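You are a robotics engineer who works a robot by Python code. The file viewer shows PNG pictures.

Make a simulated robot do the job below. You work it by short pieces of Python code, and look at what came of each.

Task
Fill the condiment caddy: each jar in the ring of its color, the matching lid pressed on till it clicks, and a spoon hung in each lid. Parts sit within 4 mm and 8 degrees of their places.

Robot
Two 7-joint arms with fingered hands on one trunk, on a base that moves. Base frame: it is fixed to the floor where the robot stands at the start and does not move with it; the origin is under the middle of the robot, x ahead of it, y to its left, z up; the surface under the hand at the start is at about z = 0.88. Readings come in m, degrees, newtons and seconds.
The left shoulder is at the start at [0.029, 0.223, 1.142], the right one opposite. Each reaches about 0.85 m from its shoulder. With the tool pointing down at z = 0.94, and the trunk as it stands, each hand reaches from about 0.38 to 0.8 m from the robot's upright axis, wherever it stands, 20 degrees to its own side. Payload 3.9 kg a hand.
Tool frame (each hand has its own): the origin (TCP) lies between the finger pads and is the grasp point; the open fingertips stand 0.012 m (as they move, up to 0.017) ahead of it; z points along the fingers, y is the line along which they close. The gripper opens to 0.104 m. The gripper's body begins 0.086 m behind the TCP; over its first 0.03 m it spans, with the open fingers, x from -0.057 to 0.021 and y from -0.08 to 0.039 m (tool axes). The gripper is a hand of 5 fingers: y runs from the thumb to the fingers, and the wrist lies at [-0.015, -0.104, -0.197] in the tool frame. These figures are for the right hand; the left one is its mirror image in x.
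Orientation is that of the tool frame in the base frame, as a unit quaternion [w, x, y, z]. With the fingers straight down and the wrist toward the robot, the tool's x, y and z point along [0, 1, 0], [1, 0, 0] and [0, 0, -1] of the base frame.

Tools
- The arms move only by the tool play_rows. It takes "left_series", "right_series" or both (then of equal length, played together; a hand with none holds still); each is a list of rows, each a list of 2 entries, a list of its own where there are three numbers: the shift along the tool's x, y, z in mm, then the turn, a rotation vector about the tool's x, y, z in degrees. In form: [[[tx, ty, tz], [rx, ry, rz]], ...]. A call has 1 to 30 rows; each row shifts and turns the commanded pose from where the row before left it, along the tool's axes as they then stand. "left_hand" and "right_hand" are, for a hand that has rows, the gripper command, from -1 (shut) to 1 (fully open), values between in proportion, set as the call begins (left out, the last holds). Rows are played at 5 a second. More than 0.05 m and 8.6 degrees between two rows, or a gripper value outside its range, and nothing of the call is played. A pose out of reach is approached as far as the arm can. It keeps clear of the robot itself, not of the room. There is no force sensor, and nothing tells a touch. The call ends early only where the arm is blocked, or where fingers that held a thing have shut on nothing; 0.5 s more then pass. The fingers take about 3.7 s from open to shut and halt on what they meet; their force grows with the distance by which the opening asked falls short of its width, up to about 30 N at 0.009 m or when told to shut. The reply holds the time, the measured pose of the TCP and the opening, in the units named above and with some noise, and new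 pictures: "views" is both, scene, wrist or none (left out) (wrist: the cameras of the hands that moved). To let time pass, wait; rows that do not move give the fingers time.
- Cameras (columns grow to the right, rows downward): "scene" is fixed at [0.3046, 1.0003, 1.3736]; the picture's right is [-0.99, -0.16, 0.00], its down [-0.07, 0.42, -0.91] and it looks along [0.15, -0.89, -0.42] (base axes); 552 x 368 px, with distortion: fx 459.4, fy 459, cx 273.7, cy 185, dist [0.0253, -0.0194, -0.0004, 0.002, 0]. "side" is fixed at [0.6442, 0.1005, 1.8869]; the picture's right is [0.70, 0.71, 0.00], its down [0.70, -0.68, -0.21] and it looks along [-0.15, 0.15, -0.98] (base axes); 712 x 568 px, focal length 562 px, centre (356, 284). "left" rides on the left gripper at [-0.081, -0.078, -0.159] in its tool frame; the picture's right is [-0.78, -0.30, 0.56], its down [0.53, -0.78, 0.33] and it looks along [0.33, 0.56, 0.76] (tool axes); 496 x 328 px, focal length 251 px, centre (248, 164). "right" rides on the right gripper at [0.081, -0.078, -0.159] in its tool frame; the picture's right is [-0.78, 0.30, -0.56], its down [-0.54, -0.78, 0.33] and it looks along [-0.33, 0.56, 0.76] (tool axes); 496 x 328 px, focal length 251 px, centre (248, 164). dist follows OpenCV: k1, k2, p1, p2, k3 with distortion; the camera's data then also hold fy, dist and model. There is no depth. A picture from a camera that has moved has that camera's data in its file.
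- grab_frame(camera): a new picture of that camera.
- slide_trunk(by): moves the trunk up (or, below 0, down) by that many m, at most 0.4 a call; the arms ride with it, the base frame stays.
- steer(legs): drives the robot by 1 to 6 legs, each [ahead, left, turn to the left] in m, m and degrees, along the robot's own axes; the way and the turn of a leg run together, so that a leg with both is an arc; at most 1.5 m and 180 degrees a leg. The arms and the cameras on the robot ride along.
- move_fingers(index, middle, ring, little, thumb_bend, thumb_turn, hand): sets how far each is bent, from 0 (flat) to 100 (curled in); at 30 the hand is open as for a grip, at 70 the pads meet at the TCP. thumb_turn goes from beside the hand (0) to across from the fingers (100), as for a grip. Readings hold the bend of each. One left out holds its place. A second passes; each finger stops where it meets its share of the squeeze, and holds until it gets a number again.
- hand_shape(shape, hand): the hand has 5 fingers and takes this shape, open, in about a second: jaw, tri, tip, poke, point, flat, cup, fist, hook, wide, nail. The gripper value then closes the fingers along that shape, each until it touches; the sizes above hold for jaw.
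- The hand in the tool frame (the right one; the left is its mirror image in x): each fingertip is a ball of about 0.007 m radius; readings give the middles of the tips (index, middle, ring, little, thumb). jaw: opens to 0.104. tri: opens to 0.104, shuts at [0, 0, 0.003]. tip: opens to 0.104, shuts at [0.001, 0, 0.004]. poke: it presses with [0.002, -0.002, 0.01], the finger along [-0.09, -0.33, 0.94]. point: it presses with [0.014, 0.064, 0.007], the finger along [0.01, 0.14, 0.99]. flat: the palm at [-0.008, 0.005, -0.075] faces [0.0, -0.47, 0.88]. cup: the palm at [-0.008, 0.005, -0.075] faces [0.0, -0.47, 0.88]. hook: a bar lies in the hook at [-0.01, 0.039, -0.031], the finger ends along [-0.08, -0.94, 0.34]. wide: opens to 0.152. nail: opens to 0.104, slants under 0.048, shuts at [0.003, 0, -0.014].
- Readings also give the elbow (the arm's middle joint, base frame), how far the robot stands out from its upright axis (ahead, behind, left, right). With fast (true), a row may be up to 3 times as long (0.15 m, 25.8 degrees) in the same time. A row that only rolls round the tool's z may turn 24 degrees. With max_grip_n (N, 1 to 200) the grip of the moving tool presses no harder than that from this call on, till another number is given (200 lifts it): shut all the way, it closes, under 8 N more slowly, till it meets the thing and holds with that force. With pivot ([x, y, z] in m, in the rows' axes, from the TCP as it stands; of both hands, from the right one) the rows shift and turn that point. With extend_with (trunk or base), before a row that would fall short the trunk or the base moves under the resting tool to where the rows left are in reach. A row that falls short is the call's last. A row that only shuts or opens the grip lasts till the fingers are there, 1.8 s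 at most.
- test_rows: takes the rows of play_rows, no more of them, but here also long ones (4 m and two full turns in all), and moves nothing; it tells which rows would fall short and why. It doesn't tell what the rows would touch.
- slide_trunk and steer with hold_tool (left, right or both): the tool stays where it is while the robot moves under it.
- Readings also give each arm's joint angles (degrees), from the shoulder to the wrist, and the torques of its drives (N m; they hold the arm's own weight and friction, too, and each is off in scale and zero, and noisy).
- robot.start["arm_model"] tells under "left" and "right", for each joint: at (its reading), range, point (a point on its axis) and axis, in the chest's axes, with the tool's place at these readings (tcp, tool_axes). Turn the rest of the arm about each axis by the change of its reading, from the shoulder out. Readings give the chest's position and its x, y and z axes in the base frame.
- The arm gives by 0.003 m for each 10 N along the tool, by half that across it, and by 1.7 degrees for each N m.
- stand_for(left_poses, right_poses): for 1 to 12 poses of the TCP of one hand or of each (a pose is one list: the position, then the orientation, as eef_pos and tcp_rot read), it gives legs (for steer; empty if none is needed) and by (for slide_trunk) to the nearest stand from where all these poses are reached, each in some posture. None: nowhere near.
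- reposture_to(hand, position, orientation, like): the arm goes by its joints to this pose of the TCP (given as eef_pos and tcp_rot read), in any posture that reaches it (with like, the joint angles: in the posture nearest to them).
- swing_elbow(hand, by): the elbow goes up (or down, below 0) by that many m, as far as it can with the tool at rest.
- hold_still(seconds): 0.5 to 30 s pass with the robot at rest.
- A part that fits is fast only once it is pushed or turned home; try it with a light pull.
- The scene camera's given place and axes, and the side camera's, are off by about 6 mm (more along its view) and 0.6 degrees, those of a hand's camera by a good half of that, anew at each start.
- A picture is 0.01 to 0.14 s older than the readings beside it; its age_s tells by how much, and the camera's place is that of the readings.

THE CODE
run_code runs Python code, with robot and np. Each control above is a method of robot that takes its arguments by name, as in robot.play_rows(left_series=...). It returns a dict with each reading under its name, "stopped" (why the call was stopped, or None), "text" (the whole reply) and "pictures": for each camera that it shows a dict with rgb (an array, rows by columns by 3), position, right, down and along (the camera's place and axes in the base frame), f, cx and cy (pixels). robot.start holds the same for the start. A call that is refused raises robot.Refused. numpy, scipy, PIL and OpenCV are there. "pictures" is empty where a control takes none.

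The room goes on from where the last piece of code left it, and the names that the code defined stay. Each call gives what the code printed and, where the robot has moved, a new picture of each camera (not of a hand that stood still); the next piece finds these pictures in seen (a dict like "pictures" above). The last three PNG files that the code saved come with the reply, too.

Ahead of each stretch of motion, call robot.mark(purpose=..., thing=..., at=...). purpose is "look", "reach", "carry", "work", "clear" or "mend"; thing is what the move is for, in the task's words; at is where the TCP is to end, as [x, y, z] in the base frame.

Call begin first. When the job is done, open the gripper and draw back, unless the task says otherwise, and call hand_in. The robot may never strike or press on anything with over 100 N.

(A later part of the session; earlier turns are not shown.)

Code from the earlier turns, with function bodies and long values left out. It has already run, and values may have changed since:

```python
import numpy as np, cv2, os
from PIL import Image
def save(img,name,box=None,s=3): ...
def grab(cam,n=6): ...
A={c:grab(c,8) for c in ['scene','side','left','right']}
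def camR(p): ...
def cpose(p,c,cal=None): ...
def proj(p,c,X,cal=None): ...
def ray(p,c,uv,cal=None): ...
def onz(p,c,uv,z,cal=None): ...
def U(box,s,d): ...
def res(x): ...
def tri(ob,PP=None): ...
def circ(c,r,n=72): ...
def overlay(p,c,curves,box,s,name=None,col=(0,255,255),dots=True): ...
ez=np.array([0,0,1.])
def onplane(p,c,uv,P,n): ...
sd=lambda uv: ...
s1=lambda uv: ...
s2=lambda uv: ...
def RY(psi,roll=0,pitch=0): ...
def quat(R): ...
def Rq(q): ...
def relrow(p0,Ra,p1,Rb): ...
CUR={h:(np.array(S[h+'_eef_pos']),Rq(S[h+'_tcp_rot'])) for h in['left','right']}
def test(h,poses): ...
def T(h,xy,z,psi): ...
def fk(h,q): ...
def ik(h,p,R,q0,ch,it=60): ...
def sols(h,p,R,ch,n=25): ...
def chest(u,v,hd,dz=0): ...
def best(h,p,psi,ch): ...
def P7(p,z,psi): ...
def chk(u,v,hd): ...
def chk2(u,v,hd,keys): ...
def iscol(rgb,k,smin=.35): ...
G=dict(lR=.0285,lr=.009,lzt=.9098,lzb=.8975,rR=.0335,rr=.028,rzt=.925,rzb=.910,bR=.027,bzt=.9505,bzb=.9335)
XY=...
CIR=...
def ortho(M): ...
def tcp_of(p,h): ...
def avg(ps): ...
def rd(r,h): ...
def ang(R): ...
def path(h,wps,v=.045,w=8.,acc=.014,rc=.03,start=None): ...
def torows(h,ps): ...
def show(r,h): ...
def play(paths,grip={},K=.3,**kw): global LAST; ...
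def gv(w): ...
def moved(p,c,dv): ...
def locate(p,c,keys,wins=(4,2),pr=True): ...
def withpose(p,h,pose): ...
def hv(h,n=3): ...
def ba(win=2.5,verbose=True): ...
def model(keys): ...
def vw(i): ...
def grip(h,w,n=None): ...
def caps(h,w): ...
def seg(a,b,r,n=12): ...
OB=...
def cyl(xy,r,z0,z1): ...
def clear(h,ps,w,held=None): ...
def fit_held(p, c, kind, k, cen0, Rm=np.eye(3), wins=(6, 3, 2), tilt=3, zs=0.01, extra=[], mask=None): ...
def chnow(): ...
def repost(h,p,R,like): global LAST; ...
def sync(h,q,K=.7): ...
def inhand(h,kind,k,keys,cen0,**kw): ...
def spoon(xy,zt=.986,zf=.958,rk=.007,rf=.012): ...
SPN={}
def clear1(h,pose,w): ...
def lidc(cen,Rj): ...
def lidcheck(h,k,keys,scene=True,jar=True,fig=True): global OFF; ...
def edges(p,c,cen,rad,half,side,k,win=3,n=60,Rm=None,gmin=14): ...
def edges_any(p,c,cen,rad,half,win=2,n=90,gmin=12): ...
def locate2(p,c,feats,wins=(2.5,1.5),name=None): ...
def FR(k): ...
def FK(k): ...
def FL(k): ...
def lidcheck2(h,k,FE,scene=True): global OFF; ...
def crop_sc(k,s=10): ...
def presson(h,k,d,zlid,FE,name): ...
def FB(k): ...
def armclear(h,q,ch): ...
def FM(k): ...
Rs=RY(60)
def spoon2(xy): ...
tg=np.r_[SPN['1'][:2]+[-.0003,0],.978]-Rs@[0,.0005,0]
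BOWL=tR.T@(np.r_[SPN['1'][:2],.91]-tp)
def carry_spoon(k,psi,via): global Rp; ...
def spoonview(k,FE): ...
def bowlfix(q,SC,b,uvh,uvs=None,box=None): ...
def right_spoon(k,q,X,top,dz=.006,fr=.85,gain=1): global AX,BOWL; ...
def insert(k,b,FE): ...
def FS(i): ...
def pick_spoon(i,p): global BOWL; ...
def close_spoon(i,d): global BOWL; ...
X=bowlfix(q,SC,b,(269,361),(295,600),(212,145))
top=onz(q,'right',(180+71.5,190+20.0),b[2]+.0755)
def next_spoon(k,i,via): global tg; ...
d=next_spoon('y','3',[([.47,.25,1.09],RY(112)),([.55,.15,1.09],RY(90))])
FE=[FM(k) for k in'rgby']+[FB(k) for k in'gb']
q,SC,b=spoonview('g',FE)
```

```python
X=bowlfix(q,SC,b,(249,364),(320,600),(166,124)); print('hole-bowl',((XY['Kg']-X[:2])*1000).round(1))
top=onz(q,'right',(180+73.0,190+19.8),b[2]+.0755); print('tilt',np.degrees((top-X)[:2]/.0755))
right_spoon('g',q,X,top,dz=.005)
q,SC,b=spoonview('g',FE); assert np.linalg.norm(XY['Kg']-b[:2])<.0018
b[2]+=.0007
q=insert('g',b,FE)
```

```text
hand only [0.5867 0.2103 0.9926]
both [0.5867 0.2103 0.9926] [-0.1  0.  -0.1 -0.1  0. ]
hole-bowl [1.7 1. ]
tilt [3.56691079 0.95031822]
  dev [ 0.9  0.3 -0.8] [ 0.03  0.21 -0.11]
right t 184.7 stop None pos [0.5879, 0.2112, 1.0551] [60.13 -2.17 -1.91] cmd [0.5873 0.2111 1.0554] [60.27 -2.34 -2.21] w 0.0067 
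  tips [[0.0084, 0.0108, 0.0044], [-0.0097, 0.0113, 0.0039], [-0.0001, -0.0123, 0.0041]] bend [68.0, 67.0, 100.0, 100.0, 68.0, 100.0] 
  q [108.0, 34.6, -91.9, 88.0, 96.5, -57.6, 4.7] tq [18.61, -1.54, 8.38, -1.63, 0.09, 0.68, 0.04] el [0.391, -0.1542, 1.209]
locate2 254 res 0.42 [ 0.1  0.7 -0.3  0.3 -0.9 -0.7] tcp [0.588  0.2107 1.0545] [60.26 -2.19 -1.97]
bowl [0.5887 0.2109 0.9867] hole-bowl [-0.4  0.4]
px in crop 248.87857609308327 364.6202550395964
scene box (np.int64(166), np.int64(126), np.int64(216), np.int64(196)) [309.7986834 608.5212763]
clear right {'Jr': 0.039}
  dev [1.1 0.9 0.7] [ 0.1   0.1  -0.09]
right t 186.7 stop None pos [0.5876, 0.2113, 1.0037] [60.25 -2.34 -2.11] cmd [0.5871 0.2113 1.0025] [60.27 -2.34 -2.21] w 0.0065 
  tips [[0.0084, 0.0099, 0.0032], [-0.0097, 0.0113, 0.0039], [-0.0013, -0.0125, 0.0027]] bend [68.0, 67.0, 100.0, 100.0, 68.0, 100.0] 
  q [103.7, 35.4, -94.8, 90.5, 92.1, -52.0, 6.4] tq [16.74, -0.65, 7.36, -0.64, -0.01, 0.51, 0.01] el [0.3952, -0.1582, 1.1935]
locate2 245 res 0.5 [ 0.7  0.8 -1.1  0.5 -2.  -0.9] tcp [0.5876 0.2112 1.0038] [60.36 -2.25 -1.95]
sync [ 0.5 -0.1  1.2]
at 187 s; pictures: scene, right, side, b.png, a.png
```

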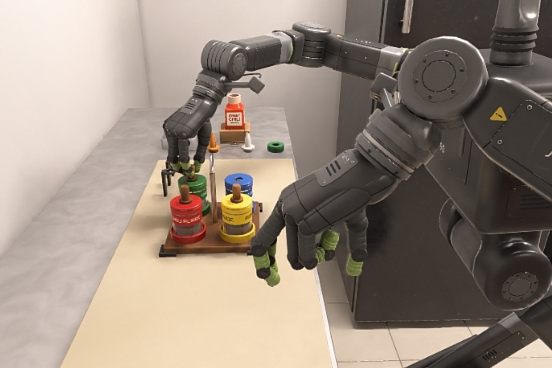

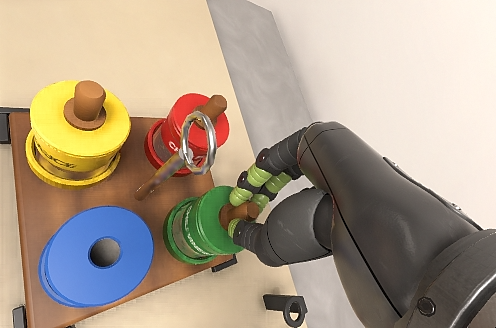

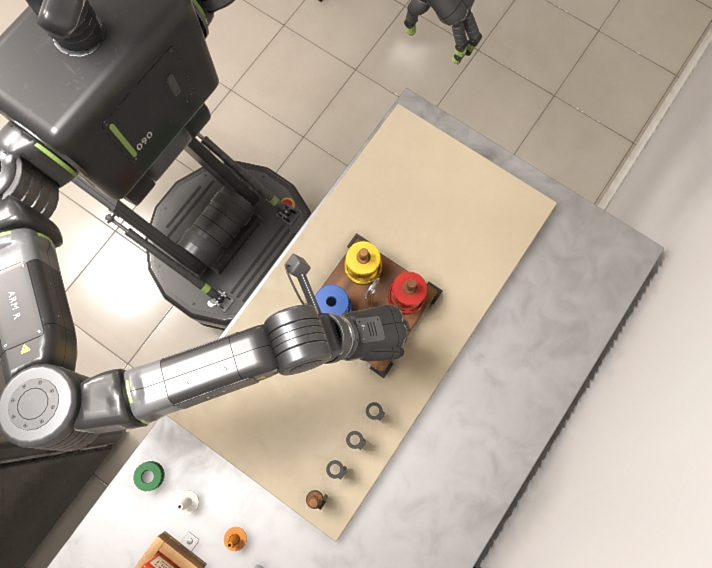

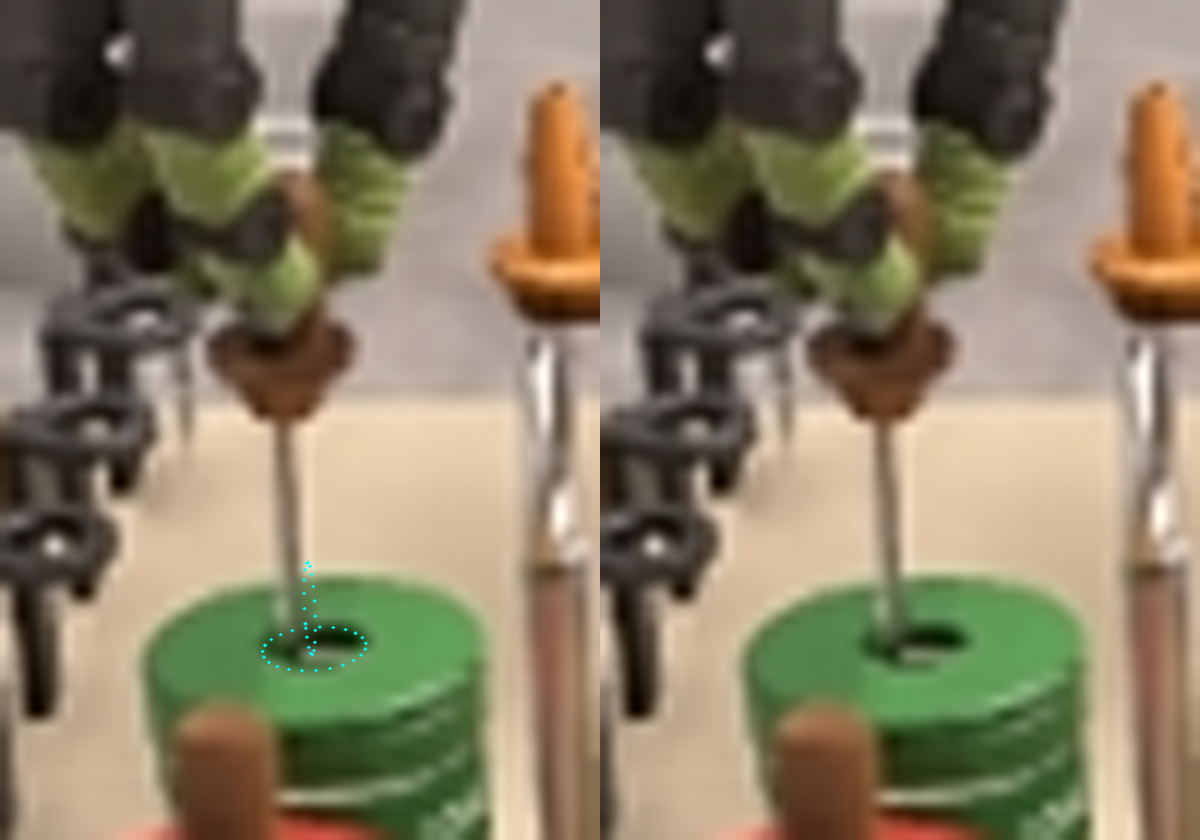

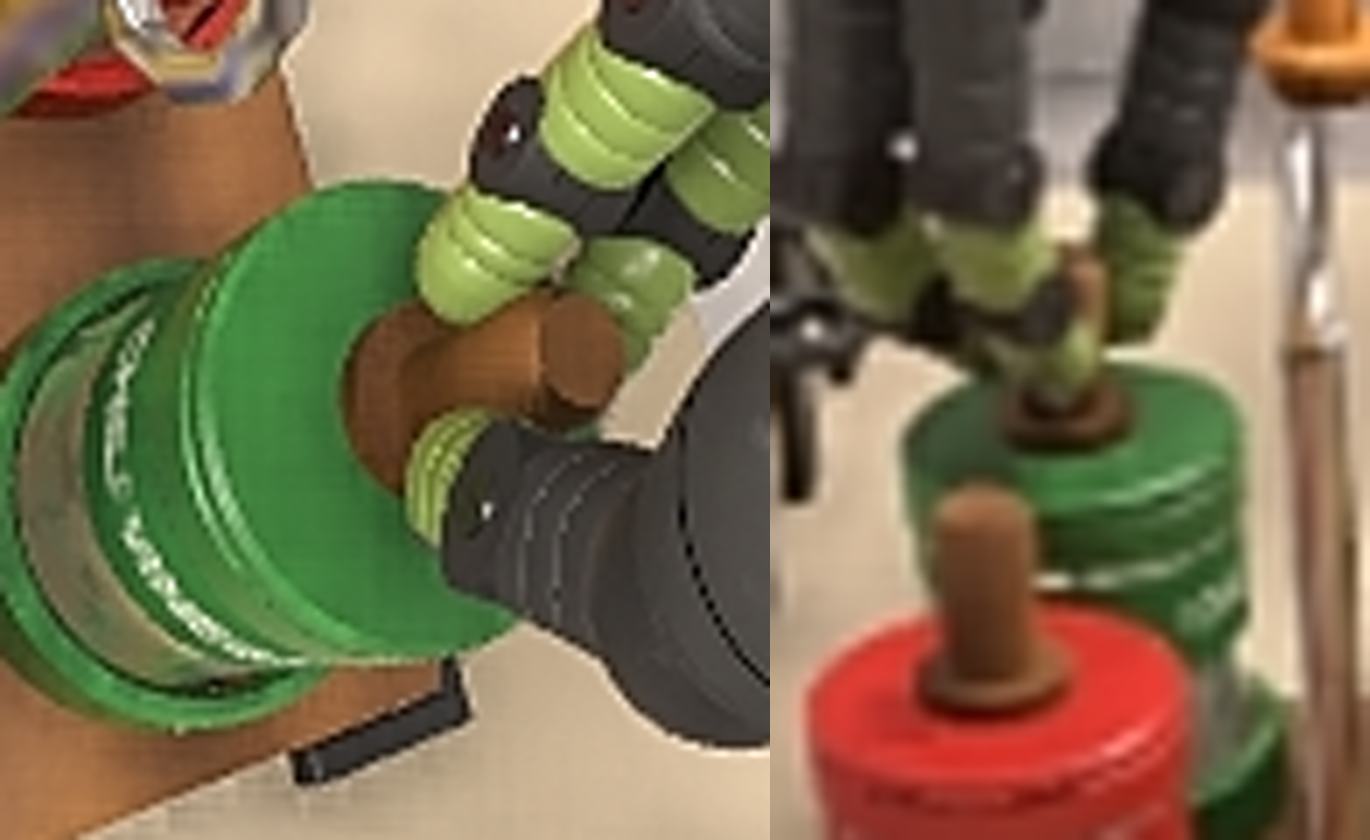

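```python
Rs=RY(45)
d=next_spoon('g','4',[])
close_spoon('4',.6*d)
r=carry_spoon('b',-18,[([.53,.13,1.085],RY(0))])
FE=[FM(k) for k in'rgby']+[FB(k) for k in'grb']
q,SC,b=spoonview('b',FE)
```

```text
dev [ 0.6 -0.5 -1.2] [-0.08  0.03 -0.18]
right t 188.4 stop None pos [0.588, 0.2106, 1.0018] [60.13 -2.2  -2.02] cmd [0.5876 0.2111 1.0023] [60.26 -2.27 -2.08] w 0.0315 
  tips [[0.0082, 0.0219, 0.0042], [-0.009, 0.0218, 0.0043], [-0.0013, -0.023, 0.0028]] bend [59.0, 58.0, 95.0, 97.0, 57.0, 100.0] 
  q [103.6, 35.5, -94.8, 90.4, 92.0, -51.9, 6.3] tq [18.35, -1.11, 8.46, -0.85, 0.03, 0.79, 0.0] el [0.3945, -0.1583, 1.1901]
clear right {'s4': 0.006, 'Jr': 0.039, 's3': 0.021, 'Jg': 0.01, 'Sg': 0.006}
  dev [-0.6 -1.  -0.2] [-0.06 -0.1  -0.34]
right t 192.2 stop None pos [0.7006, -0.0402, 0.978] [44.72  0.06 -0.15] cmd [ 0.7011 -0.0386  0.978 ] [44.93 -0.01 -0.02] w 0.0315 
  tips [[0.0082, 0.0219, 0.0042], [-0.009, 0.0218, 0.0043], [-0.0013, -0.023, 0.0028]] bend [59.0, 58.0, 95.0, 96.0, 57.0, 100.0] 
  q [97.7, 50.8, -90.4, 65.5, 104.7, -58.9, -23.0] tq [18.08, -0.79, 7.74, -0.21, 0.39, 0.67, 0.01] el [0.3555, -0.2332, 1.1615]
locate2 70 res 0.31 [-1.4 -0.9  0.5  0.4 -0.5  0.1] tcp [ 0.6999 -0.0378  0.9769] [44.7  -0.03 -0.05]
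knob - tcp [ 0.0013 -0.0006]
  dev [-1.2 -0.2  0. ] [-0.04 -0.08 -0.28]
right t 194.9 stop None pos [0.7006, -0.04, 0.9782] [44.72  0.06 -0.15] cmd [ 0.7019 -0.039   0.978 ] [44.93 -0.01 -0.02] w 0.0084 
  tips [[0.0079, 0.0055, 0.0036], [-0.0091, 0.0105, 0.0046], [-0.0006, -0.015, 0.0032]] bend [71.0, 68.0, 100.0, 100.0, 64.0, 100.0] 
  q [97.8, 50.8, -90.4, 65.5, 104.7, -58.9, -22.9] tq [17.91, -1.09, 7.65, 0.0, 0.38, 0.65, 0.02] el [0.3555, -0.2332, 1.1615]
locate2 43 res 0.63 [-0.  -0.3 -0.6  0.3 -0.2 -0. ] tcp [ 0.7003 -0.0388  0.9785] [44.69 -0.04 -0.08]
sync [-1.5  0.2  0.5]
BOWL [-0.0002  0.0009  0.0685]
clear right {'post': 0.034, 'Jb': 0.02, 's3': 0.024}
  dev [-0.6  2.3 -1.2] [-0.29 -0.2   0.12]
right t 199.5 stop None pos [0.4964, 0.1944, 1.0606] [-17.82  -0.28  -0.2 ] cmd [0.4972 0.1934 1.062 ] [-18.   0.   0.] w 0.0084 
  tips [[0.009, 0.005, 0.0031], [-0.0092, 0.0089, 0.0044], [0.0, -0.0142, 0.0028]] bend [71.0, 69.0, 100.0, 100.0, 64.0, 100.0] 
  q [122.4, 21.9, -101.0, 107.2, 80.6, -95.9, 109.7] tq [15.46, 0.01, 6.66, -2.82, -0.58, -0.23, -0.02] el [0.3818, -0.0928, 1.2891]
locate2 309 res 0.37 [ 0.9 -0.2 -0.1 -0.2  0.3  0.1] tcp [0.4966 0.1949 1.0615] [-17.92  -0.28  -0.25]
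bowl [0.4976 0.1941 0.993 ] hole-bowl [ 0.3 -1.1]
px in crop 275.423742508481 348.3085025498744
scene box (np.int64(213), np.int64(123), np.int64(263), np.int64(193)) [304.27989537 603.38300431]
at 200 s; pictures: scene, right, side, c.png, a.png, b.png
```

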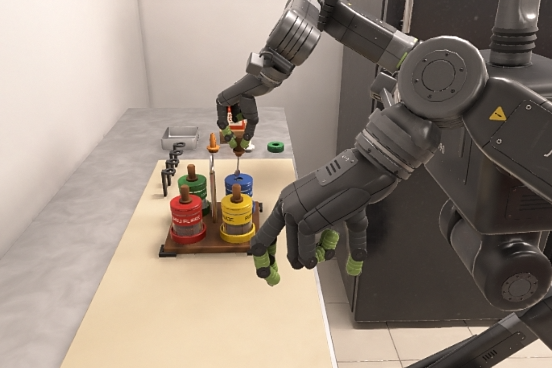

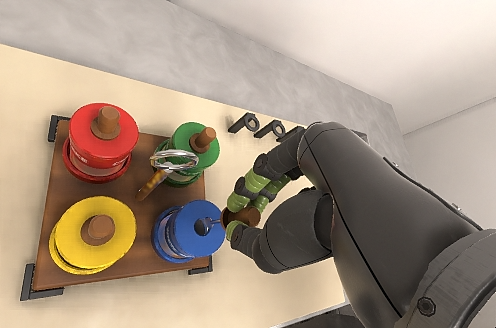

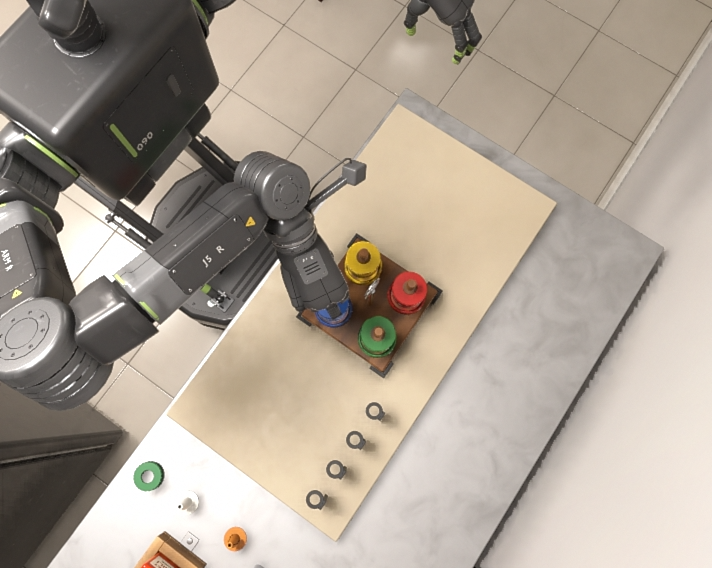

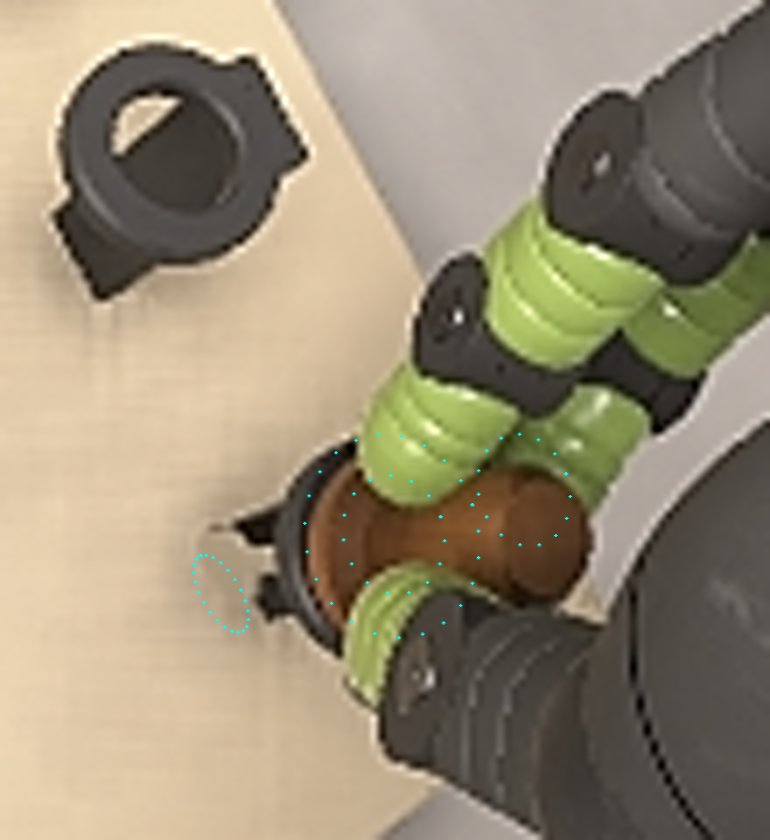

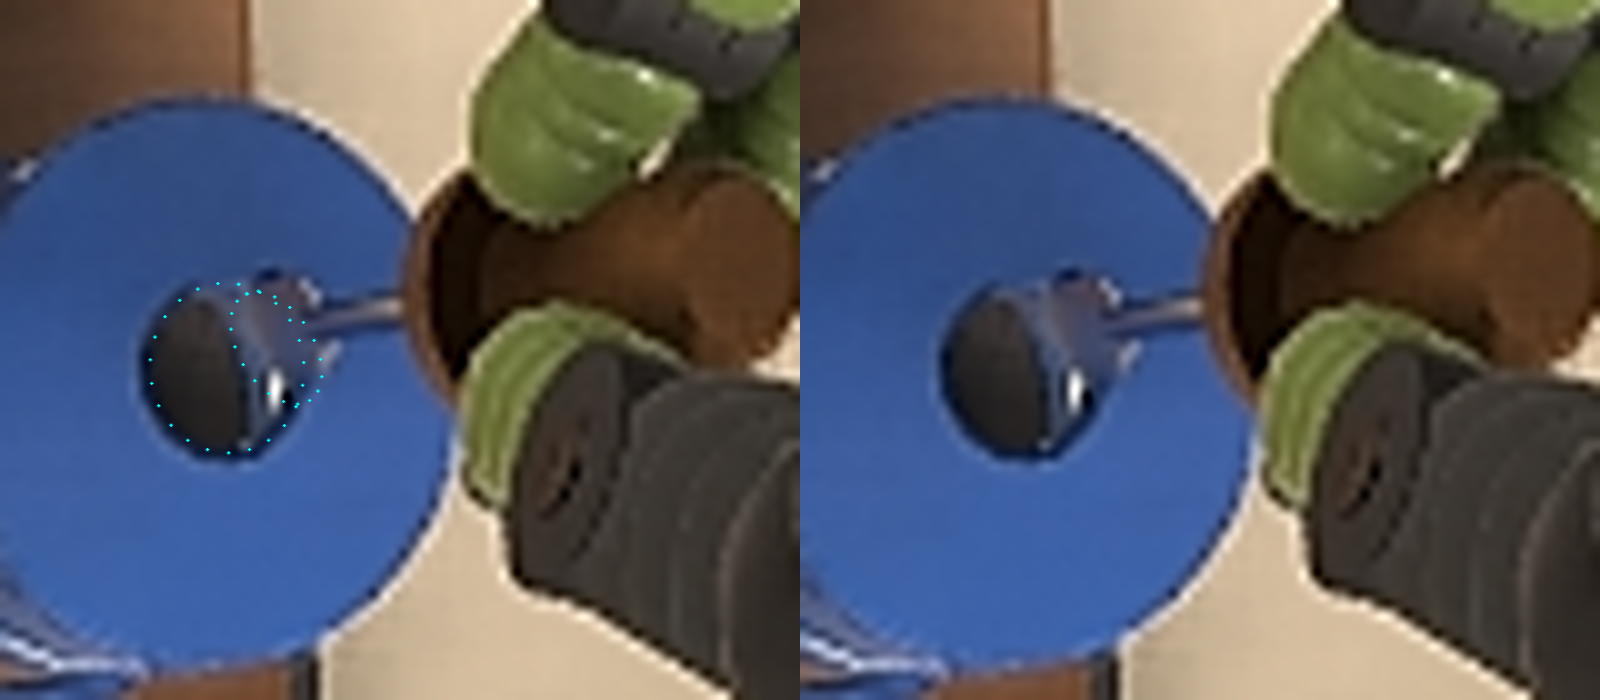

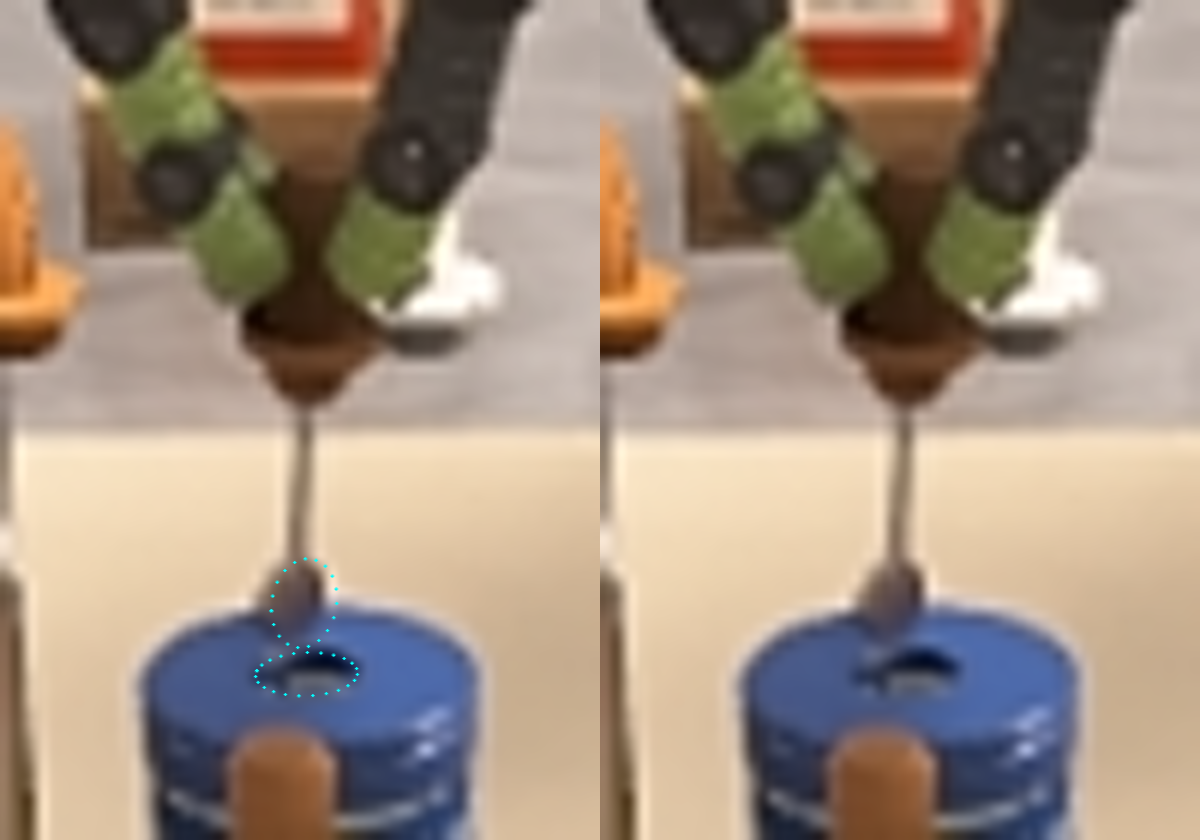

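```python
X=bowlfix(q,SC,b,(291,326),(294,603),(213,123)); print('hole-bowl',((XY['Kb']-X[:2])*1000).round(1))
top=onz(q,'right',(180+74.2,190+25.0),b[2]+.0755); print('tilt',np.degrees((top-X)[:2]/.0755))
right_spoon('b',q,X,top,dz=.004,fr=.75)
q,SC,b=spoonview('b',FE)
```

```text
hand only [0.5    0.1926 0.993 ]
both [0.4999 0.1926 0.9929] [-0.   0.2 -0.3 -0.3 -0.1]
hole-bowl [-1.9  0.3]
tilt [-4.35194304 -1.01844544]
  dev [-0.7  0.7 -0.8] [ 0.04  0.17 -0.04]
right t 200.6 stop None pos [0.4978, 0.1963, 1.0572] [-17.96   2.82  -1.92] cmd [0.4986 0.1962 1.0575] [-17.95   2.57  -1.97] w 0.0084 
  tips [[0.009, 0.005, 0.0031], [-0.0092, 0.0089, 0.0044], [0.0, -0.0142, 0.0028]] bend [71.0, 69.0, 100.0, 100.0, 64.0, 100.0] 
  q [121.3, 21.4, -100.7, 104.2, 82.9, -96.1, 106.6] tq [16.37, -0.09, 6.66, -2.48, -0.55, -0.3, 0.04] el [0.3809, -0.0849, 1.2829]
locate2 319 res 0.37 [ 0.7  0.1  0.8 -0.   0.3 -0.3] tcp [0.4982 0.1958 1.0566] [-17.98   2.74  -2.03]
bowl [0.4973 0.1925 0.988 ] hole-bowl [0.6 0.4]
px in crop 291.2341827964485 328.1651156028619
scene box (np.int64(213), np.int64(125), np.int64(263), np.int64(195)) [309.30277677 603.00254271]
at 201 s; pictures: scene, right, side, a.png, b.png
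```

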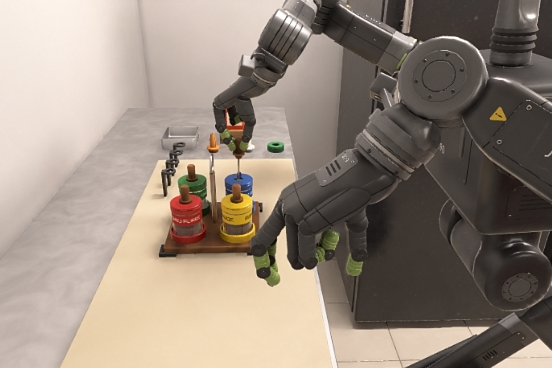

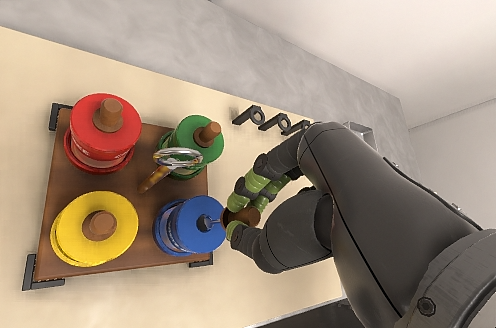

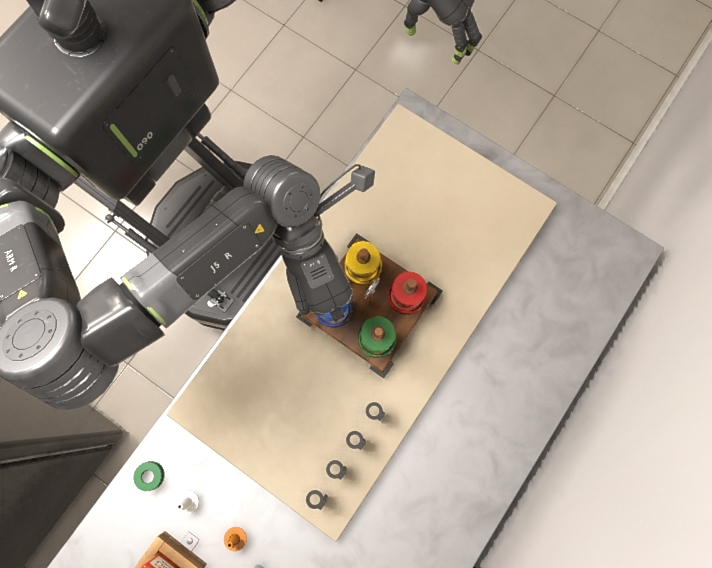

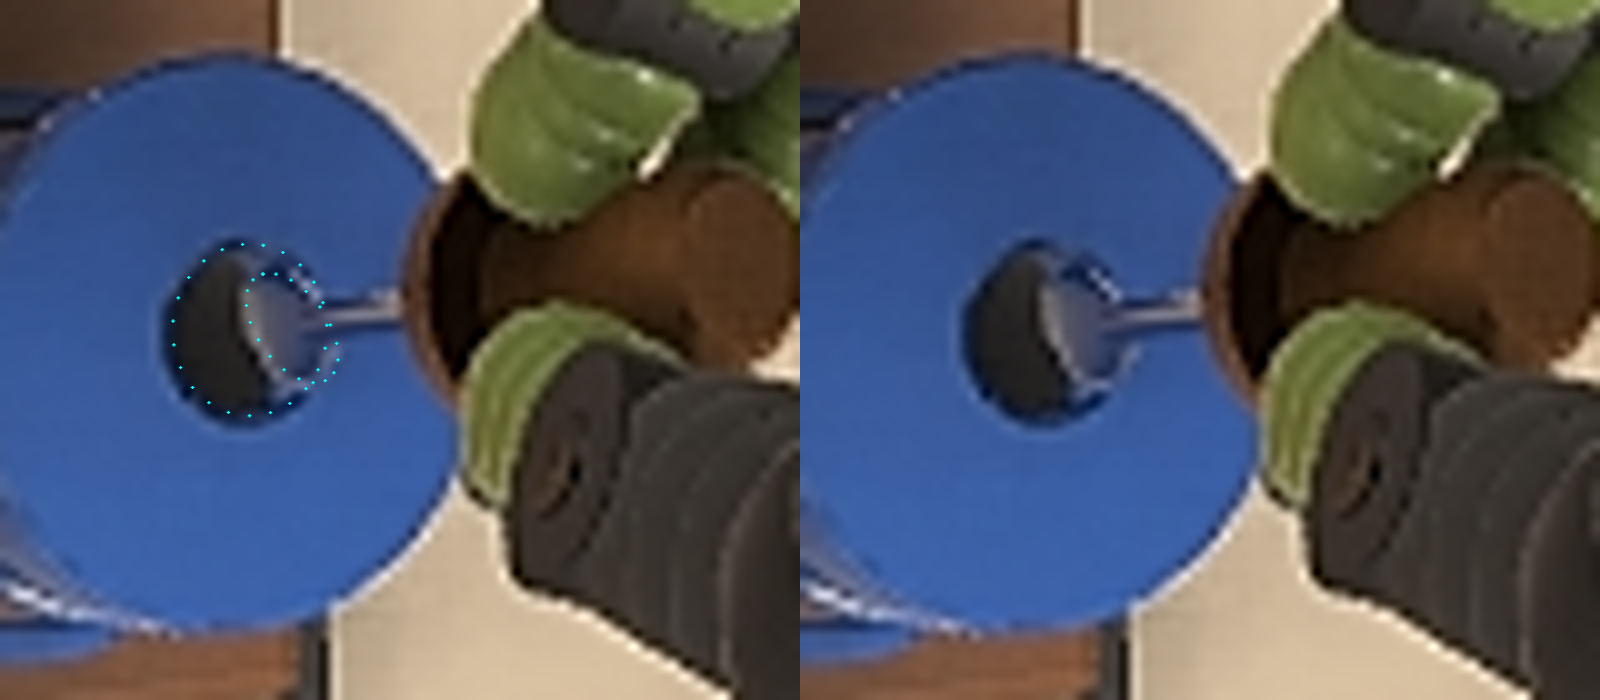

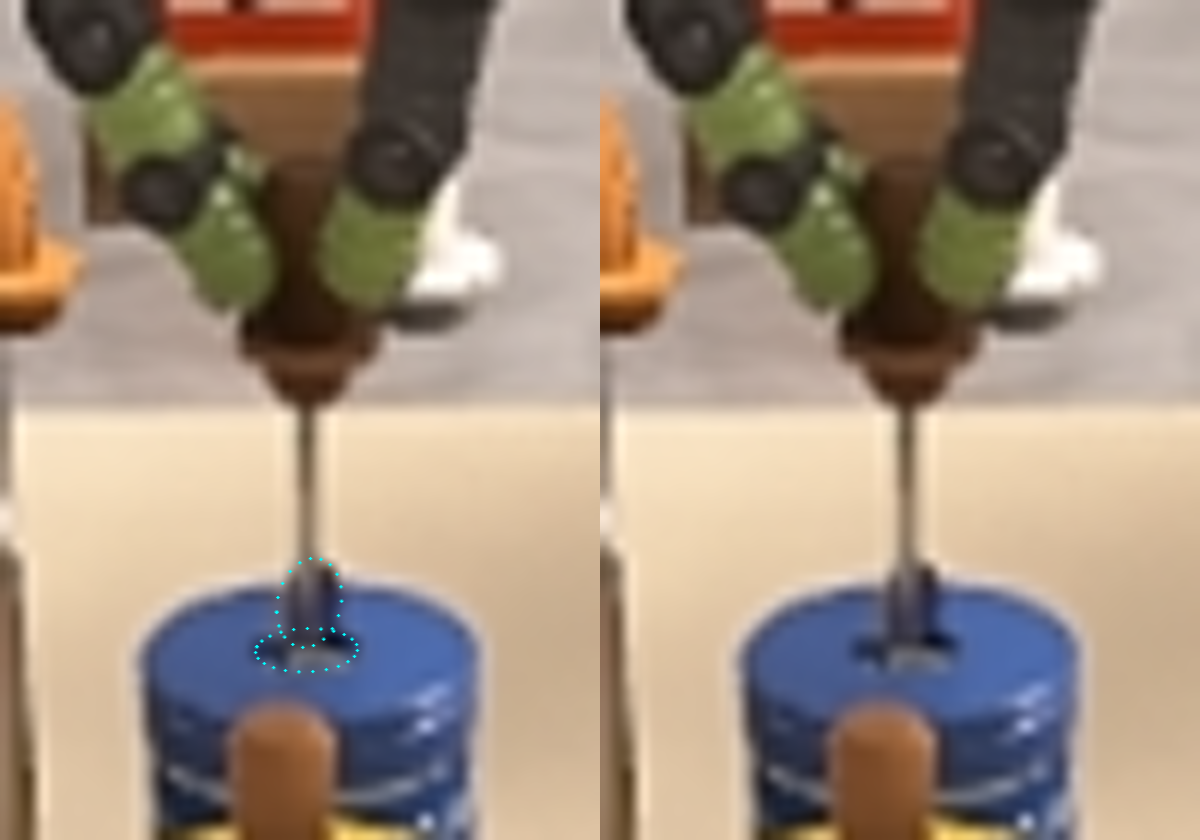

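```python
b[2]+=.0004
q=insert('b',b,FE)
```

```text
clear right {'post': 0.022, 'Jg': 0.035}
  dev [ 0.8  0.8 -0.8] [-0.02  0.22  0.04]
right t 202.8 stop None pos [0.4997, 0.1969, 1.0026] [-17.96   2.82  -1.92] cmd [0.499  0.1964 1.0036] [-17.95   2.57  -1.97] w 0.0084 
  tips [[0.009, 0.005, 0.0031], [-0.0092, 0.0089, 0.0044], [0.0, -0.0142, 0.0028]] bend [71.0, 68.0, 100.0, 100.0, 64.0, 100.0] 
  q [116.8, 21.0, -104.6, 106.7, 77.8, -92.5, 111.1] tq [16.68, -0.27, 6.96, -1.81, -0.44, -0.35, 0.07] el [0.3966, -0.0815, 1.2608]
locate2 319 res 0.33 [ 0.5  0.1  0.4 -0.2  0.1  0.2] tcp [0.4998 0.1965 1.0027] [-17.95   2.78  -2.06]
sync [ 0.8  0.1 -0.9]
at 203 s; pictures: scene, right, side, a.png
```

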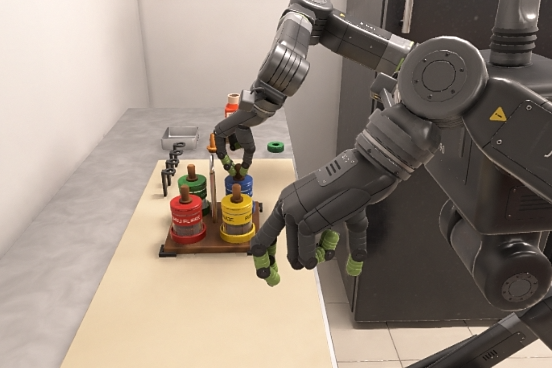

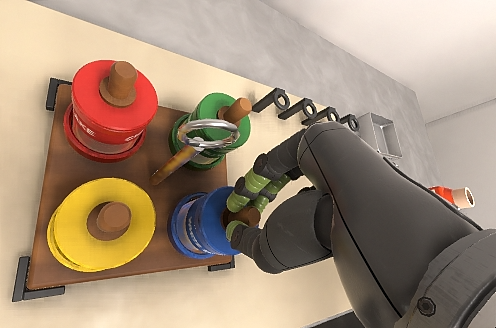

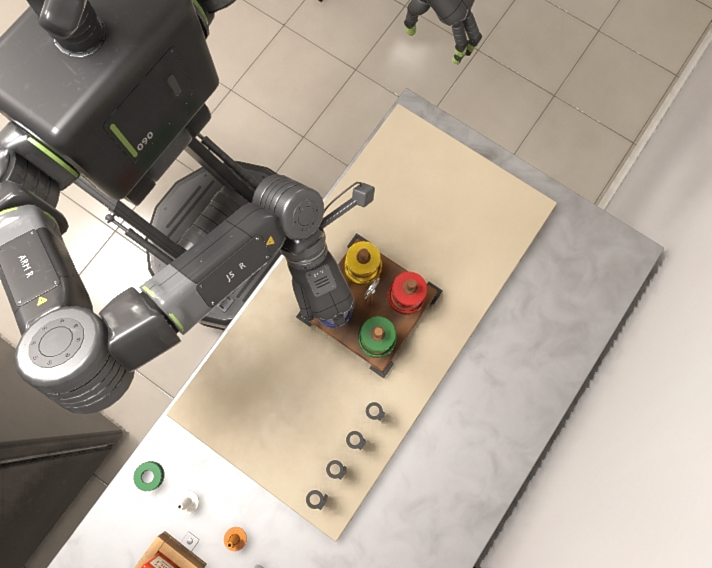

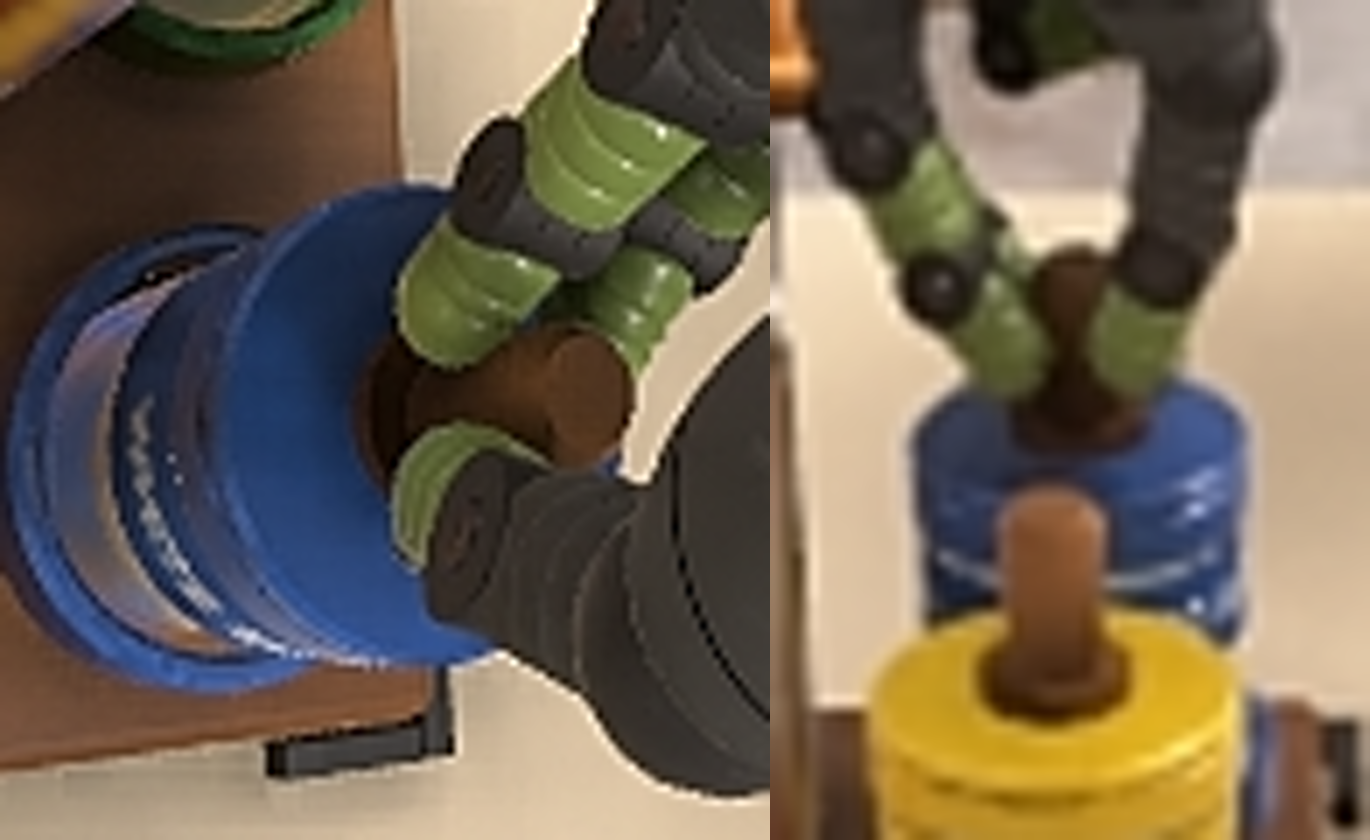

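```python
p0,Rc=CUR['right']
robot.mark(purpose='clear',thing='spoon',at=[.49,.06,1.12])
play({'right':[(p0-.0005*ez,Rc)]*3},{'right':gv(.032)})
OB['Sb']=seg([*XY['Kb'],.985],[*XY['Kb'],1.004],.0075)
ps=path('right',[(p0+[-.001,-.004,.045],Rc),([.49,.06,1.12],RY(0))],rc=.02,acc=.011)
assert clear('right',ps,.032)>.002; clear('right',ps,.07)
play({'right':ps},{'right':1})
Z={c:grab(c,8) for c in['scene','side']}
q=locate2(hv('right'),'right',[FB(k) for k in'rgby']+[FM(k) for k in'rgby'])
CIR['L0']=CIR['L']; CIR['L']=CIR['L'][:1]
cv=[]
for k in'rgby':
    c_,R_=fit_held(Z['side'],'side','L',k,np.r_[XY['K'+k],.9795],wins=(2,1.5),tilt=2,zs=.002,extra=[(Z['scene'],'scene'),(q,'right')]); print(k,'off ring mm',((c_[:2]-XY['R'+k])*1000).round(1))
    cv+=spoon(c_[:2],1.01,.9825)+[circ([*XY['R'+k],G['rzb']],G['rR'],30)]
overlay(Z['scene'],'scene',cv,(150,150,270,262),9,'a.png')
overlay(q,'right',cv,(0,60,200,250),6,'b.png')
Image.fromarray(np.hstack([A['side']['rgb'][200:568,100:480],Z['side']['rgb'][200:568,100:480]]).repeat(2,0).repeat(2,1)).save('c.png')
```

```text
dev [-0.2  1.2 -0.8] [ 0.15  0.05 -0.03]
right t 204.9 stop None pos [0.4986, 0.1964, 1.0016] [-17.96   2.82  -1.92] cmd [0.4995 0.1969 1.0022] [-17.96   2.7   -1.98] w 0.0303 
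  tips [[0.0093, 0.0221, 0.0052], [-0.0086, 0.0232, 0.0045], [0.0001, -0.0239, 0.0035]] bend [58.0, 57.0, 95.0, 96.0, 58.0, 100.0] 
  q [116.8, 21.0, -104.6, 106.9, 77.8, -92.5, 111.3] tq [16.47, -0.25, 6.84, -2.09, -0.49, -0.35, 0.01] el [0.3966, -0.0815, 1.2608]
clear right {'post': 0.022, 'Jg': 0.033, 'Sg': 0.039, 'Jb': 0.008, 'Sb': 0.007}
clear right {'post': 0.025, 'Jg': 0.019, 'Sg': 0.03, 'Jb': 0.013, 'Sb': 0.025}
  dev [-1.3 -2.4  0.2] [ 0.13  0.05 -0.35]
right t 207.7 stop None pos [0.4877, 0.0564, 1.1207] [-0.24  0.16  0.16] cmd [0.4896 0.0593 1.1201] [-0.11  0.02  0.04] w 0.0972 
  tips [[0.0087, 0.0574, 0.0031], [-0.0076, 0.0591, 0.0042], [0.0002, -0.0602, 0.0015]] bend [31.0, 30.0, 95.0, 96.0, 34.0, 97.0] 
  q [129.4, 52.2, -96.5, 120.0, 83.7, -90.0, 76.9] tq [12.1, -4.26, 6.57, -3.13, -0.63, 0.21, -0.02] el [0.3108, -0.2456, 1.2661]
locate2 231 res 0.4 [ 0.8  0.1  0.3  0.2 -0.3 -0.7] tcp [0.489  0.0569 1.1204] [-0.27  0.07  0.12]
held [0.5717 0.3015 0.9798] tilt [-0.5  0.7  0. ] n 166 res 0.18 sd [0.1 0.2 0.2] [0.8 0.6]
r off ring mm [ 0.2 -0.4]
held [0.5887 0.2113 0.9794] tilt [-0.  1.  0.] n 181 res 0.17 sd [0.1 0.1 0.2] [0.7 0.7]
g off ring mm [-0.  -0.4]
held [0.4974 0.1936 0.9788] tilt [-1.3 -1.   0. ] n 208 res 0.27 sd [0.1 0.1 0.2] [0.8 0.7]
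b off ring mm [-1.  -0.7]
held [0.4809 0.2832 0.9794] tilt [-1.1 -0.4  0. ] n 116 res 0.24 sd [0.3 0.3 0.4] [1.3 1.2]
y off ring mm [-0.2 -1.4]
at 209 s; pictures: scene, right, side, a.png, b.png, c.png
```

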